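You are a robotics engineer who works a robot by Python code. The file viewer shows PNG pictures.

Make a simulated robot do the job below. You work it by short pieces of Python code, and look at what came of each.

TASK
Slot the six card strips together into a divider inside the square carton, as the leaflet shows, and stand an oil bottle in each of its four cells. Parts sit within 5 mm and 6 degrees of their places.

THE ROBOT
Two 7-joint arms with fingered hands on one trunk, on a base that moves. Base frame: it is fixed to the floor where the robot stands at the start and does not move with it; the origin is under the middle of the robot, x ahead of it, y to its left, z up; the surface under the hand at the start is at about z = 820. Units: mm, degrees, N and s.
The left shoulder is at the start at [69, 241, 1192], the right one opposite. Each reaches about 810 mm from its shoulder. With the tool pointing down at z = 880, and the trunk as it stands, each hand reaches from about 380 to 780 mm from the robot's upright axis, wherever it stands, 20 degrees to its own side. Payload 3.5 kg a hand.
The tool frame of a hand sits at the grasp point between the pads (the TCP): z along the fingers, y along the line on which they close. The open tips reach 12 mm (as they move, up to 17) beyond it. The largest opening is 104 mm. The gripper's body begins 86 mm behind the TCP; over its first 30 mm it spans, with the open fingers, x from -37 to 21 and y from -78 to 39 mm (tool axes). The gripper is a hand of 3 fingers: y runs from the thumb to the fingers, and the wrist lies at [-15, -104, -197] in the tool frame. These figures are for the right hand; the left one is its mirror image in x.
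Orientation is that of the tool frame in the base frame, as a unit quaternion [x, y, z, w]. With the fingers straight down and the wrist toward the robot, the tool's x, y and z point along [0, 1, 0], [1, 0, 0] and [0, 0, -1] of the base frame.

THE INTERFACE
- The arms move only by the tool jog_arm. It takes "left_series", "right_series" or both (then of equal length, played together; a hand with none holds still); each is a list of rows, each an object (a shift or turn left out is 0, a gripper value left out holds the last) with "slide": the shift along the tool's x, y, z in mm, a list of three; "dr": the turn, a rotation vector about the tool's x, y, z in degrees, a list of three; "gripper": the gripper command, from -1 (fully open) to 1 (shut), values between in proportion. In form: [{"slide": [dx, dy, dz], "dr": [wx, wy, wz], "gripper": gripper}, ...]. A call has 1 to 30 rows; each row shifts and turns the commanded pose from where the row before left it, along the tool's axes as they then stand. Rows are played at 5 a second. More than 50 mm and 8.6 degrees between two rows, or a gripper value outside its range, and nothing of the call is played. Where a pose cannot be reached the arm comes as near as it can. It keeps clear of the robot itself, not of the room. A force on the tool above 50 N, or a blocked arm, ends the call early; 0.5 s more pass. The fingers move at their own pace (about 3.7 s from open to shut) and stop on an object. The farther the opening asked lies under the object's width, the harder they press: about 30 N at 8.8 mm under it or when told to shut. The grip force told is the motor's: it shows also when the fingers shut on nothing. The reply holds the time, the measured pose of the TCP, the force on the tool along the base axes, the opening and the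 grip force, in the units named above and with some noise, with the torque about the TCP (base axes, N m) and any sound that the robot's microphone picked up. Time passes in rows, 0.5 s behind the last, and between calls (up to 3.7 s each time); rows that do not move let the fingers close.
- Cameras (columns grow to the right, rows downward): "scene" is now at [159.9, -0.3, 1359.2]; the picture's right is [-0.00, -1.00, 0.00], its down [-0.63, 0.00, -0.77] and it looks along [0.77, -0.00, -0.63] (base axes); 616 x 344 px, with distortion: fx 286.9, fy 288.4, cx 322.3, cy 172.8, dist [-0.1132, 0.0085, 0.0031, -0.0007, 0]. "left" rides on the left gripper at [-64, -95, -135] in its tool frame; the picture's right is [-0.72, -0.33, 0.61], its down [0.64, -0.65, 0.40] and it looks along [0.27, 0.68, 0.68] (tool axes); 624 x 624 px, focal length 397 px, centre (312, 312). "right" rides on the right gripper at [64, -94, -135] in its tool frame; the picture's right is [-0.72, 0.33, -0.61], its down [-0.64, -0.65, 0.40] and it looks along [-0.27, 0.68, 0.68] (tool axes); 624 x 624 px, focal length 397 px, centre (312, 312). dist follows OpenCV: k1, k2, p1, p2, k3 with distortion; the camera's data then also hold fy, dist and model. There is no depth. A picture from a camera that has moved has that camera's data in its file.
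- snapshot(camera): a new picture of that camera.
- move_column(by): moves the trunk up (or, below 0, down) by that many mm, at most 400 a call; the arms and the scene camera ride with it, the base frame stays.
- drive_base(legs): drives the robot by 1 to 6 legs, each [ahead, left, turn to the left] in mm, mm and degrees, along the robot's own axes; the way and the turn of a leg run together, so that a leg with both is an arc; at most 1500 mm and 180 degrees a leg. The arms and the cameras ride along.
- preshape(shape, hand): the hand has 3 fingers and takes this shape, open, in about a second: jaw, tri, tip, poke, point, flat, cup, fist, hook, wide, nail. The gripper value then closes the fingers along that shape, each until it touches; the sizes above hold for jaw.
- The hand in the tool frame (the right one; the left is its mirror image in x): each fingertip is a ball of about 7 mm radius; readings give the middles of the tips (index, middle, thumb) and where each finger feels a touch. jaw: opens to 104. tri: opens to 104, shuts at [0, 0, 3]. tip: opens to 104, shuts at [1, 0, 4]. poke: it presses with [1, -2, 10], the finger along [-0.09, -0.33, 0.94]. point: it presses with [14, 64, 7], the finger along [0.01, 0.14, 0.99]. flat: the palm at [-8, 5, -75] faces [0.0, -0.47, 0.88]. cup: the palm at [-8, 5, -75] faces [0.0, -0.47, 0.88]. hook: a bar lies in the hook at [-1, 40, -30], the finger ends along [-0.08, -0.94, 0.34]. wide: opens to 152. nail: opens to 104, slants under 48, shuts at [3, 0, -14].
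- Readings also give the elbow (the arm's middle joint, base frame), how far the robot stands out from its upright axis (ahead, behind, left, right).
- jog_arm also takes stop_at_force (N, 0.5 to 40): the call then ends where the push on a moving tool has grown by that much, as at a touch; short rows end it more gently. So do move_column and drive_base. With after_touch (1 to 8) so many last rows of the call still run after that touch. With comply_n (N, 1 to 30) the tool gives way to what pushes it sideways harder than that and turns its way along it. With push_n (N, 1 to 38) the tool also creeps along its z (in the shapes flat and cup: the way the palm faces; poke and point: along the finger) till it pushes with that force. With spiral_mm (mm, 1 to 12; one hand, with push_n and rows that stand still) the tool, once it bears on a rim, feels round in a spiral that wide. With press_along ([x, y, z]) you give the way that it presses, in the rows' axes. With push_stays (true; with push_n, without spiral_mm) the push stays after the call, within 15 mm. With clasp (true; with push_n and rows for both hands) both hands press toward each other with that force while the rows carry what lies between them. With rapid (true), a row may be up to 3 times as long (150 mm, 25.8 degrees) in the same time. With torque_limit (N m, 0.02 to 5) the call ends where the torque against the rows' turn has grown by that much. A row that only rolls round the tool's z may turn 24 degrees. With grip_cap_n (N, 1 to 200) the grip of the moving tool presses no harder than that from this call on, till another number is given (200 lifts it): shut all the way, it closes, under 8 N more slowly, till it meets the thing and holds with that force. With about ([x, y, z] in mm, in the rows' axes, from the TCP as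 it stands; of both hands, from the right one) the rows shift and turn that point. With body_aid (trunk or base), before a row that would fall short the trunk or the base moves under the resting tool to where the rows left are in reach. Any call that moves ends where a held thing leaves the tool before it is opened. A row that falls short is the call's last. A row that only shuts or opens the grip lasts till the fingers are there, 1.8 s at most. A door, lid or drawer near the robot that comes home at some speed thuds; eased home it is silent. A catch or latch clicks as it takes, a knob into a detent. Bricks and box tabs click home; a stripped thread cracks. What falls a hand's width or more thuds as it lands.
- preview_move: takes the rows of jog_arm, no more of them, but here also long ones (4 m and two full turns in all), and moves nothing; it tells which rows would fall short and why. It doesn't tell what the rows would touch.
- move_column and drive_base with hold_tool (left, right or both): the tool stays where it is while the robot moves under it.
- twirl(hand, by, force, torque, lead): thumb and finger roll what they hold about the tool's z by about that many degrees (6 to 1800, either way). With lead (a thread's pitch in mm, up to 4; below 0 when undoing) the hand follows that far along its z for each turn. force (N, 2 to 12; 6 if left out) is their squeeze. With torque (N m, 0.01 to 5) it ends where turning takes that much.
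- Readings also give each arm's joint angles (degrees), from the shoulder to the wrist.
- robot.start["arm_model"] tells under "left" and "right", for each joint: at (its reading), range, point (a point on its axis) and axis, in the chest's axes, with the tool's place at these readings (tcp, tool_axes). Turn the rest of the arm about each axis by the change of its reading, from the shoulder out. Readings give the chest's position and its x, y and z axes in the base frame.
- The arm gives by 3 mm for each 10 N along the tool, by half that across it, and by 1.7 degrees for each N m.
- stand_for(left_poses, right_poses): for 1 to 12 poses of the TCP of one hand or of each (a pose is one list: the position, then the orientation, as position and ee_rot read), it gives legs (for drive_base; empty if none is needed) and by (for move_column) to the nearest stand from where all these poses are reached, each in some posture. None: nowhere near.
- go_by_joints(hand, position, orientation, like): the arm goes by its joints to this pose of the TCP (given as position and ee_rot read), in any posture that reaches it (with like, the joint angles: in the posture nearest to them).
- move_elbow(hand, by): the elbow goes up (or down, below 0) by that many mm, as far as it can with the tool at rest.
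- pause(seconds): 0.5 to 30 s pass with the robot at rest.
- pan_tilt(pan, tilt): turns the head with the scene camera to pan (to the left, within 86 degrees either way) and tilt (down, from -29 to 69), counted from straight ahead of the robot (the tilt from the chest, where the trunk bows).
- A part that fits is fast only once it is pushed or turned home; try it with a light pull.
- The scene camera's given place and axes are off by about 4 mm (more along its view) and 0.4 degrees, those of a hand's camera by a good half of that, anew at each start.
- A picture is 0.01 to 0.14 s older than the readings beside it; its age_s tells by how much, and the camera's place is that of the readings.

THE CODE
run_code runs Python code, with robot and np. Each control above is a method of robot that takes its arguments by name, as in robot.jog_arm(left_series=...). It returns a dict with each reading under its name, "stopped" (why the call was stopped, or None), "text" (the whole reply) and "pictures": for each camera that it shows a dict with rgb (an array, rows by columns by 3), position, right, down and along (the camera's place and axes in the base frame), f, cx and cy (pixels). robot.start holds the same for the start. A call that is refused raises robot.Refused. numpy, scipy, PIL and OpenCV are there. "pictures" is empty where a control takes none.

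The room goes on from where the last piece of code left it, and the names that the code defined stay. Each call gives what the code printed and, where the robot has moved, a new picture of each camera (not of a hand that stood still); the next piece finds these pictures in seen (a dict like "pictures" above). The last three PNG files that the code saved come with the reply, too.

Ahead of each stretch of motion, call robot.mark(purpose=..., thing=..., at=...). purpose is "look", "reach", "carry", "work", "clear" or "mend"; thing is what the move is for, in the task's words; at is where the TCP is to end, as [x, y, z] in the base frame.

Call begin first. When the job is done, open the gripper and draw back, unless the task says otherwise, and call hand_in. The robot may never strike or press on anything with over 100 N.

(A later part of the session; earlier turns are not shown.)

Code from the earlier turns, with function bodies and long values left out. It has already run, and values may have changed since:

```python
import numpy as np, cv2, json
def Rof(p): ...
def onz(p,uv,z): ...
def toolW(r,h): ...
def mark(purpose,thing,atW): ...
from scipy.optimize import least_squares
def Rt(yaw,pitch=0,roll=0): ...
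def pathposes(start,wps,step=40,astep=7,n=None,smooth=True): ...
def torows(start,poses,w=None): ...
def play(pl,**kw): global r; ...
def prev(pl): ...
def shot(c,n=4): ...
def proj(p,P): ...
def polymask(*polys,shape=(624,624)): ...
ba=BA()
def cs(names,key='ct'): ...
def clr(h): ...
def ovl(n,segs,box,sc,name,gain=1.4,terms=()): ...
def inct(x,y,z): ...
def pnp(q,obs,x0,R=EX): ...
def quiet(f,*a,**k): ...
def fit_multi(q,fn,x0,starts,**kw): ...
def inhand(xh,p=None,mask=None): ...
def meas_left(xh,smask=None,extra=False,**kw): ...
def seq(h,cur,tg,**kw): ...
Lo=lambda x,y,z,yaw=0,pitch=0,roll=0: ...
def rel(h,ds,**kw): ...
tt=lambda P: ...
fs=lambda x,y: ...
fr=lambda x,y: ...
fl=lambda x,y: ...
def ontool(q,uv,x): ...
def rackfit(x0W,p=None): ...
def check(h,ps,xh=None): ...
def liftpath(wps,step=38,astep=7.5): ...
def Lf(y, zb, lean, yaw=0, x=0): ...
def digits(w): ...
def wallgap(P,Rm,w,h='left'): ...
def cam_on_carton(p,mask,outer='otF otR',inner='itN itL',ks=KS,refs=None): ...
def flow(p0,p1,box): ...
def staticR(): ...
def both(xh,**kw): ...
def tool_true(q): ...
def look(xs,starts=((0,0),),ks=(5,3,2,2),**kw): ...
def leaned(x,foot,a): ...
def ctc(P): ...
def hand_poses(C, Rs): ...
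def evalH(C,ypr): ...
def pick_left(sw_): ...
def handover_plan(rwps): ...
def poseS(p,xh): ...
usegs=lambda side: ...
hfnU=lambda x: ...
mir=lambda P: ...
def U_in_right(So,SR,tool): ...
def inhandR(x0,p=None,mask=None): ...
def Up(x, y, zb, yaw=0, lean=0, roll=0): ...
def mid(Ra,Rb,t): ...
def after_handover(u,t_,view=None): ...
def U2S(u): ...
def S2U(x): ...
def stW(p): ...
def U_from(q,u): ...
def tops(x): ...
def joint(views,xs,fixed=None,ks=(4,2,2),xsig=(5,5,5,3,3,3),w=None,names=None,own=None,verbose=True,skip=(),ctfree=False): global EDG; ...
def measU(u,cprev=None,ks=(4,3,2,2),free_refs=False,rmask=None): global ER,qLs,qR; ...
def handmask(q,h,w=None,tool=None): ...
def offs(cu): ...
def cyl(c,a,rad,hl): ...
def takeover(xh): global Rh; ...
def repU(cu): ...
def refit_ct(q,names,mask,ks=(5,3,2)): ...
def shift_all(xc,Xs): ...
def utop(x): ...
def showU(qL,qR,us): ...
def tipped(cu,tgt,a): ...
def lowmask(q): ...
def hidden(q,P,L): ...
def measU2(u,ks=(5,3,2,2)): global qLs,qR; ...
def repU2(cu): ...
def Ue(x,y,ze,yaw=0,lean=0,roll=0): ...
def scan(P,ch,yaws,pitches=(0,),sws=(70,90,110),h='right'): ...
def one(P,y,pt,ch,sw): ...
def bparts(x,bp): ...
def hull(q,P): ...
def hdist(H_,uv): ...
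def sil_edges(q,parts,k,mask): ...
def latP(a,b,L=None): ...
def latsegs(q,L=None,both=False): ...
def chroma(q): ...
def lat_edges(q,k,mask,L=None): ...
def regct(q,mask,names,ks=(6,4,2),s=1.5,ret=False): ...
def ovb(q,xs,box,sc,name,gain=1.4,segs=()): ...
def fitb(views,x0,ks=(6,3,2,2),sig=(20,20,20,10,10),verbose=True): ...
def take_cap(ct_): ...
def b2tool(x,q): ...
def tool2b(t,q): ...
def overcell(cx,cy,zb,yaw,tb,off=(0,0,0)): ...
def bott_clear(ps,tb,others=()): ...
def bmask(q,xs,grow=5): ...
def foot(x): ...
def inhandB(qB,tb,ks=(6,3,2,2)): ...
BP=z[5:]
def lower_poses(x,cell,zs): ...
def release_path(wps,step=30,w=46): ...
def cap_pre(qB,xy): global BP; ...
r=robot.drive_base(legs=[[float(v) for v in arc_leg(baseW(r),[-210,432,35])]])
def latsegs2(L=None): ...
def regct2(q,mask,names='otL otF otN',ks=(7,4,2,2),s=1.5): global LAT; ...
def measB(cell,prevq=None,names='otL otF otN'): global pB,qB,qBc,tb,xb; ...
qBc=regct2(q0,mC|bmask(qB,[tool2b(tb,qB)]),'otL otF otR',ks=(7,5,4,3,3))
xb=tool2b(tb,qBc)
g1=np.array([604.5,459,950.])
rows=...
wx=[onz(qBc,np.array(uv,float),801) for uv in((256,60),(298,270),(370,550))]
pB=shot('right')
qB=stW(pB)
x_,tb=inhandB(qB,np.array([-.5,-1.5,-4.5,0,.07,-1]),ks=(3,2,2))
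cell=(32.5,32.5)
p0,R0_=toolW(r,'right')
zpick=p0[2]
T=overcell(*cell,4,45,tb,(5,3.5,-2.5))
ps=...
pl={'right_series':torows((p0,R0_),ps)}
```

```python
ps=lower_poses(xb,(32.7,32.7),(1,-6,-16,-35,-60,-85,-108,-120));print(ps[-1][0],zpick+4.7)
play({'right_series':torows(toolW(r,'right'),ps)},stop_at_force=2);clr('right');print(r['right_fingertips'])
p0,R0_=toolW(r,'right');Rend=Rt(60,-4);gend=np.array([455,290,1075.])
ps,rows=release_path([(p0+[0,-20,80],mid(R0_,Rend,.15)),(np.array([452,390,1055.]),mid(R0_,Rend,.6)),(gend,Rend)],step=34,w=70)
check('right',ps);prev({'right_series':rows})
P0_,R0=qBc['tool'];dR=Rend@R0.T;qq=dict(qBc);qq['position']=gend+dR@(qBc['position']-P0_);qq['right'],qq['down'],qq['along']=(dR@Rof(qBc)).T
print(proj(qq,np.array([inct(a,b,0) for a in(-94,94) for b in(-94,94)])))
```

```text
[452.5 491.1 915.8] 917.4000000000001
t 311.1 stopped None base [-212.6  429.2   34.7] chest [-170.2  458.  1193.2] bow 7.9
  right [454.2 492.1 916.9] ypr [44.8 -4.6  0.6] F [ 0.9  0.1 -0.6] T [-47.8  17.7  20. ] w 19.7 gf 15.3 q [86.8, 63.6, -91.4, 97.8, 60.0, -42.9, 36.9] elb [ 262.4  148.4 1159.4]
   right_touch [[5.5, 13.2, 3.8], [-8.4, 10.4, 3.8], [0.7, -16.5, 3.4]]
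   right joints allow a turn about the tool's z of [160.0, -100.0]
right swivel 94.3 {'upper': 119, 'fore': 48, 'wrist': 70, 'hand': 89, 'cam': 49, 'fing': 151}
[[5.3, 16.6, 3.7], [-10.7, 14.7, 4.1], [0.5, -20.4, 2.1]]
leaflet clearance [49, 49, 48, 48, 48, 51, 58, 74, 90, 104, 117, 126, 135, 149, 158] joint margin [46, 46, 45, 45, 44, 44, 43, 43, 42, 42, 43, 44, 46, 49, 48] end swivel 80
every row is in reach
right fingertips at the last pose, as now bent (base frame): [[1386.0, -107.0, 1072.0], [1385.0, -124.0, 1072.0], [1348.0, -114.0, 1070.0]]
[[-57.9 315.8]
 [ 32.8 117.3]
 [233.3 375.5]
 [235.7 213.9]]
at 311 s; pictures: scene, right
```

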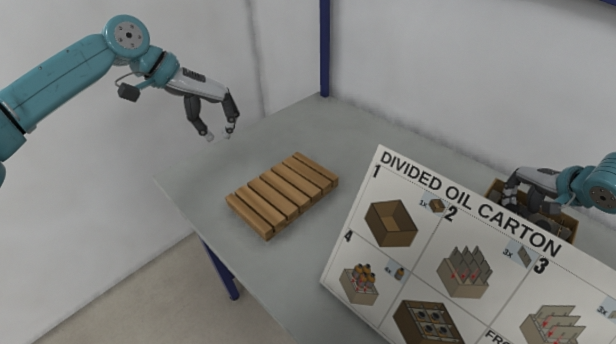

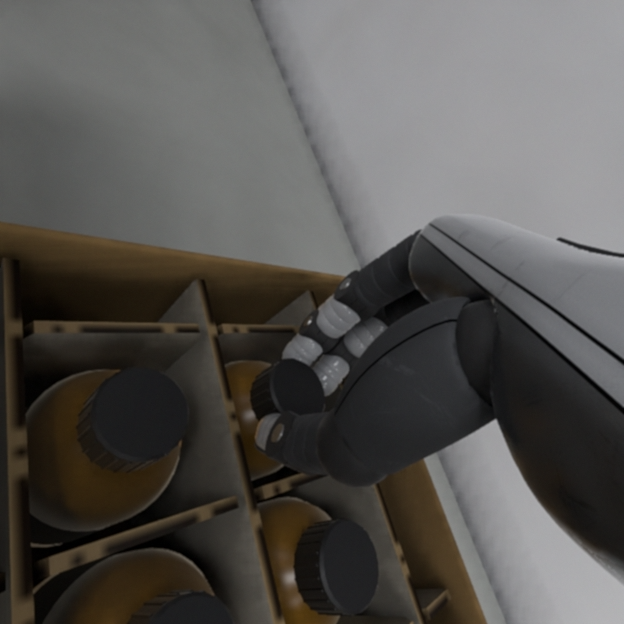

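```python
Rend=Rt(70,-4);gend=np.array([425,275,1075.])
ps,rows=release_path([(p0+[0,-20,80],mid(R0_,Rend,.15)),(np.array([442,385,1055.]),mid(R0_,Rend,.6)),(gend,Rend)],step=34,w=70)
if check('right',ps)>30:
    mark('clear','oil bottle',gend);play({'right_series':rows})
    pF=shot('right',6);qF=stW(pF);qF['position']=qF['position']+[4,2,-2]
    mF=polymask([(225,480),(230,440),(320,410),(330,360),(285,335),(300,290),(345,255),(420,210),(624,210),(624,624),(570,560),(490,440),(375,525),(300,525)])
    qFc=regct2(qF,mF,'otL otF otN obR ovNR')
    ovl(qFc,[],(0,70,340,420),3.6,'a.png',1.8);ovl(qFc,list(latsegs2()[0])+cs('otL otF otN obR ovNR')(ba.v),(0,70,340,420),3.6,'b.png',1.8)
```

```text
leaflet clearance [49, 49, 48, 48, 48, 51, 59, 75, 90, 103, 116, 123, 135, 148, 150] joint margin [46, 46, 45, 45, 44, 44, 44, 43, 42, 42, 43, 44, 46, 47, 44] end swivel 80
t 315.4 stopped None base [-212.6  429.2   34.7] chest [-170.5  458.  1193.1] bow 7.9
  right [ 425.2  276.4 1075.7] ypr [70.3 -4.  -0.4] F [-0.1  0.4  1.2] T [ -9.8  41.3 -10. ] w 71.0 gf 0.1 q [100.4, 93.9, -78.5, 94.6, 114.2, -69.9, -36.2] elb [ 158.    27.  1200.2]
   right joints allow a turn about the tool's z of [120.0, -110.0]
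view [0.44, 1.92, -0.23, 0.45, -0.07, -0.11] lattice [-0.6, -0.54, 0.25, 0.14, -9.4] n 276 151 med 0.17
at 315 s; pictures: scene, right, a.png, b.png
```

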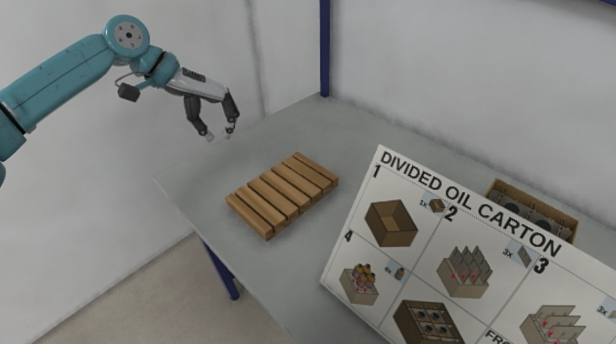

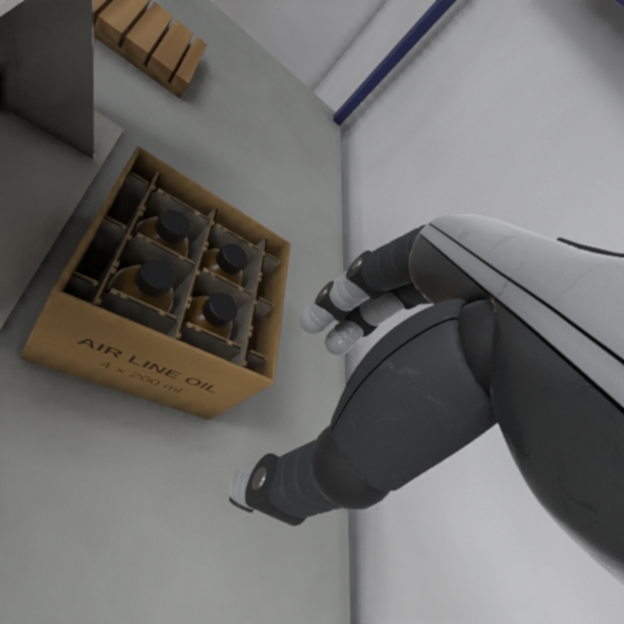

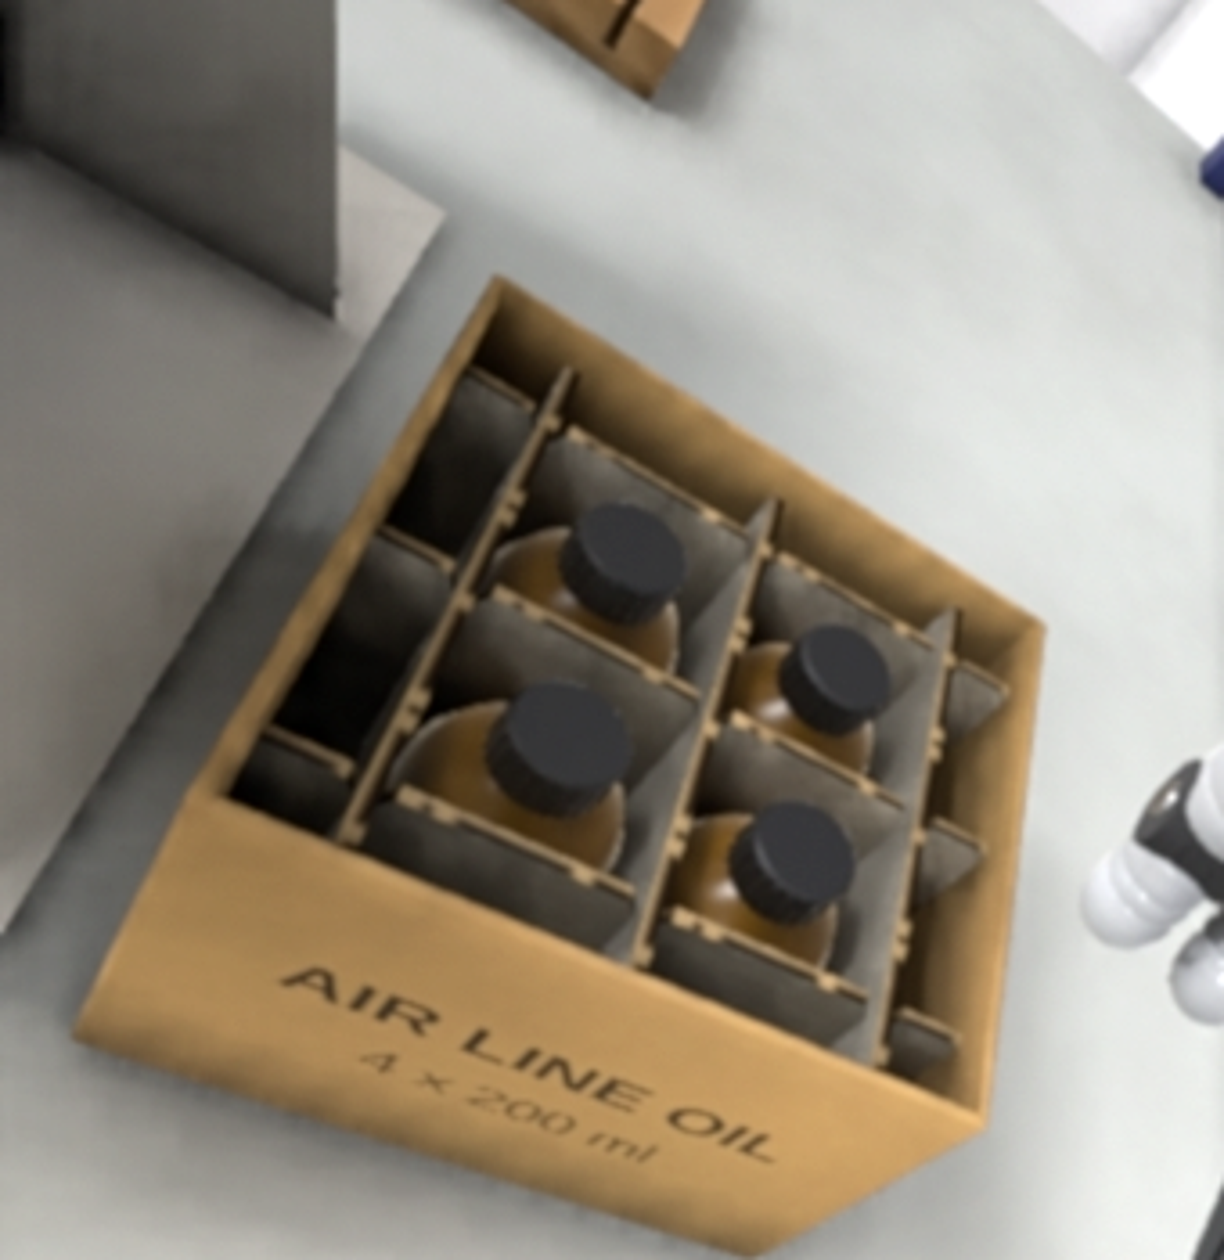

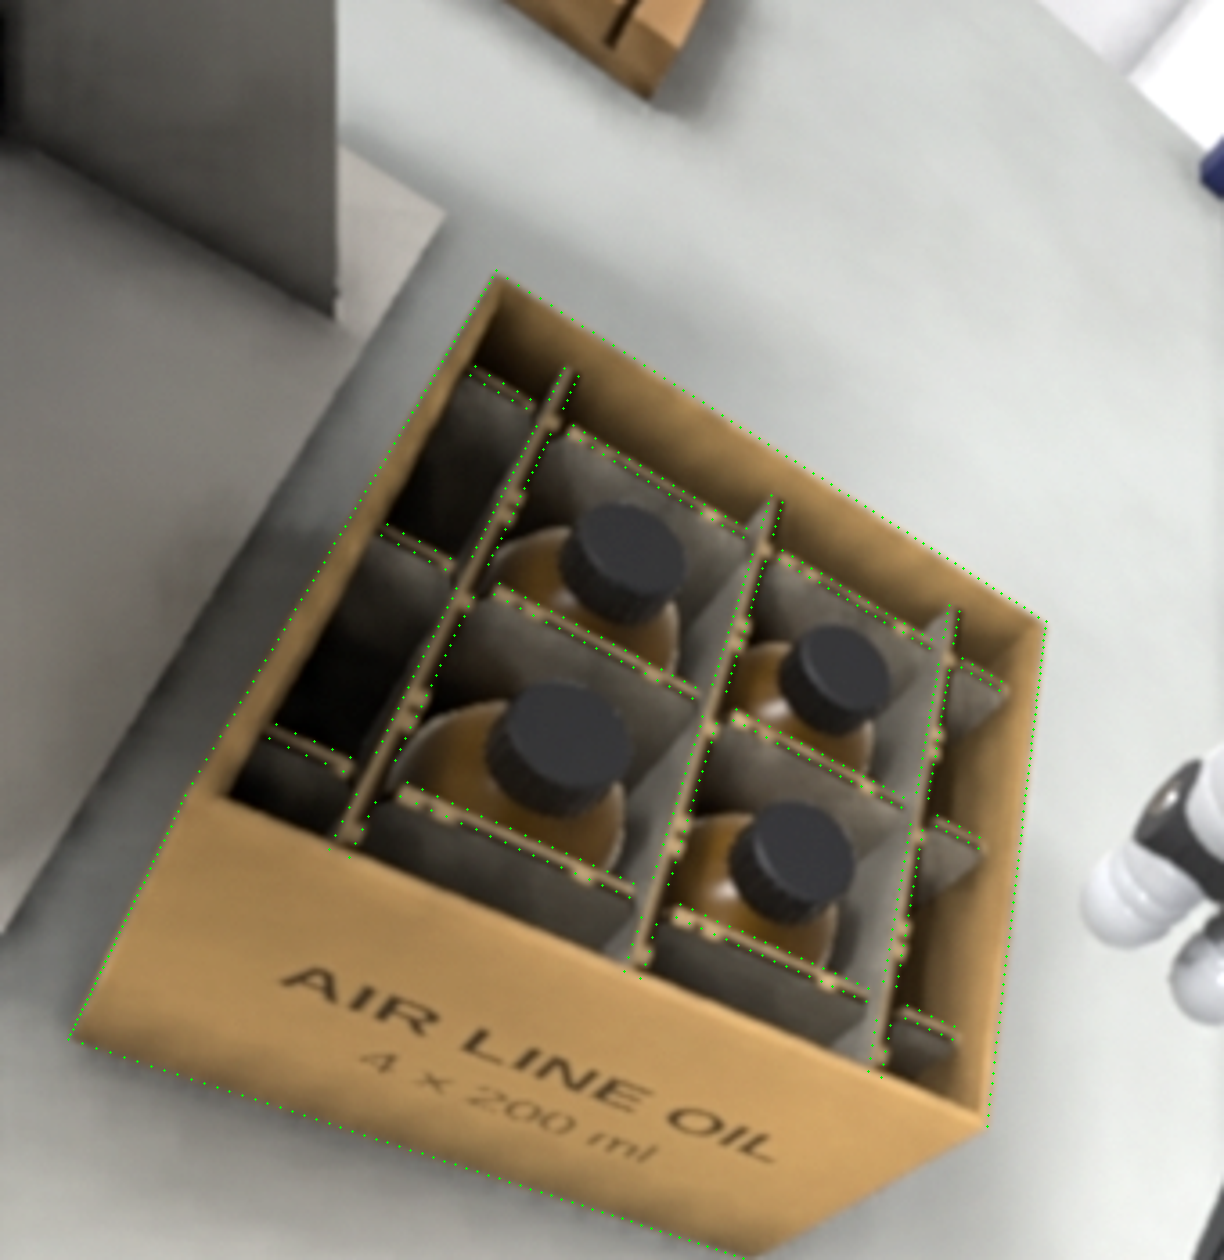

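```python
xs=[]
im=qFc['rgb'].astype(float);qq=dict(qFc,rgb=np.minimum(im[...,[0,0,0]],60))
for c in((-32.5,-32.5),(-32.5,32.5),(32.5,-32.5),(32.5,32.5)):
    x=np.r_[inct(*c,-6.3),0,0]
    for k in(5,3,2):
        uv=sil_edges(qq,bparts(x,BP),k,mF)[1]
        o=least_squares(lambda y:np.r_[hdist(hull(qq,bparts(np.r_[y,0,0],BP)[1]),uv),.7*(y[2]-918.4)],x[:3],loss='soft_l1',f_scale=.5);x[:3]=o.x
    xs.append(x);print(c,'cap offset',(ctc(x[:3])-[*c,-6.3]).round(1),len(uv))
ovb(qFc,xs,(90,180,280,360),6,'a.png',2)
```

```text
(-32.5, -32.5) cap offset [ 0.8 -0.7 -0.3] 31
(-32.5, 32.5) cap offset [-1.3  1.  -0. ] 38
(32.5, -32.5) cap offset [ 0.4 -0.7 -0.4] 41
(32.5, 32.5) cap offset [-0.1  2.2 -0.2] 36
at 315 s; pictures: a.png
```

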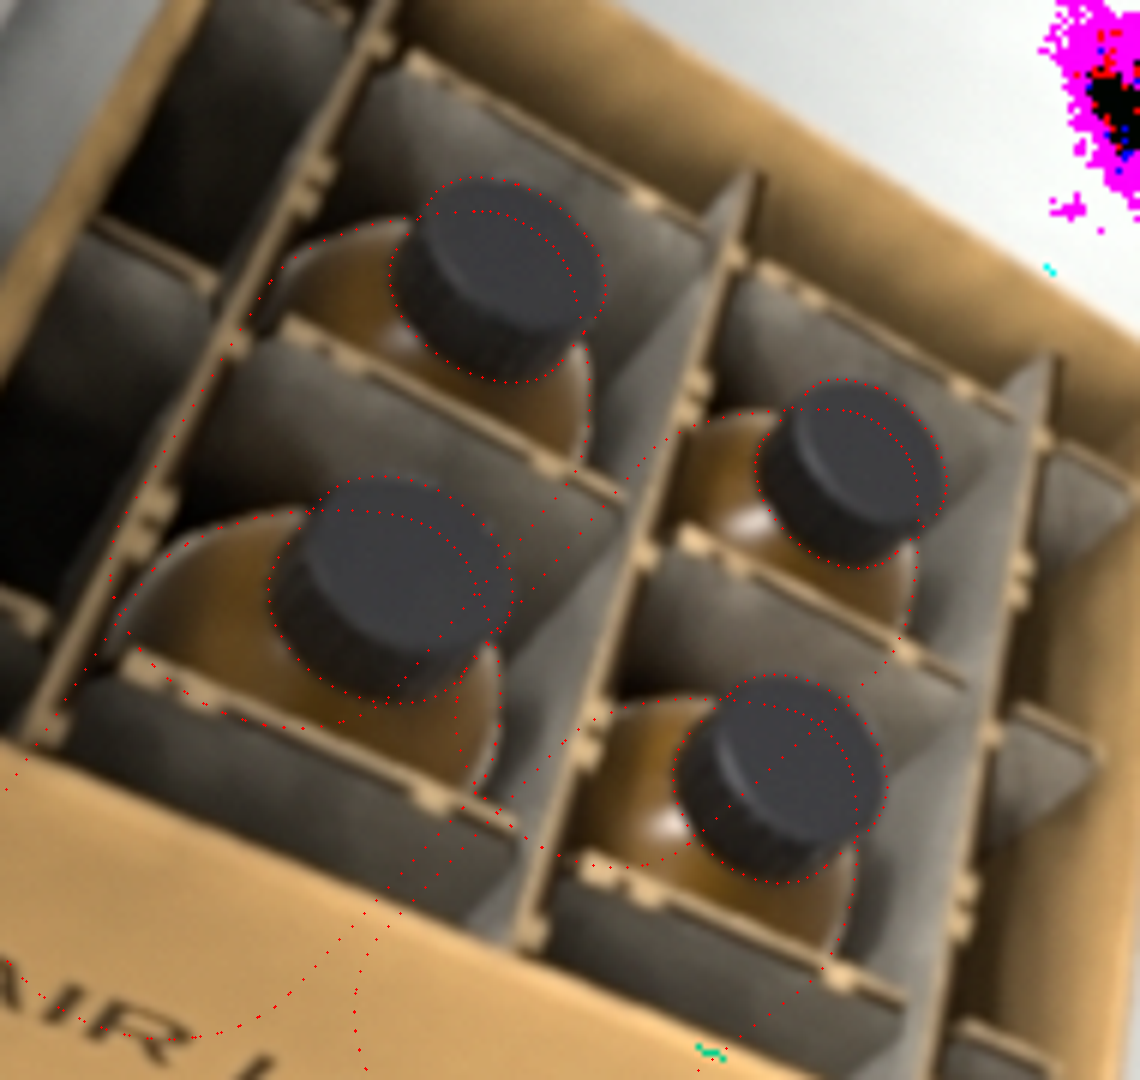

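Request:
hand_in()

```text
Handed in.
```

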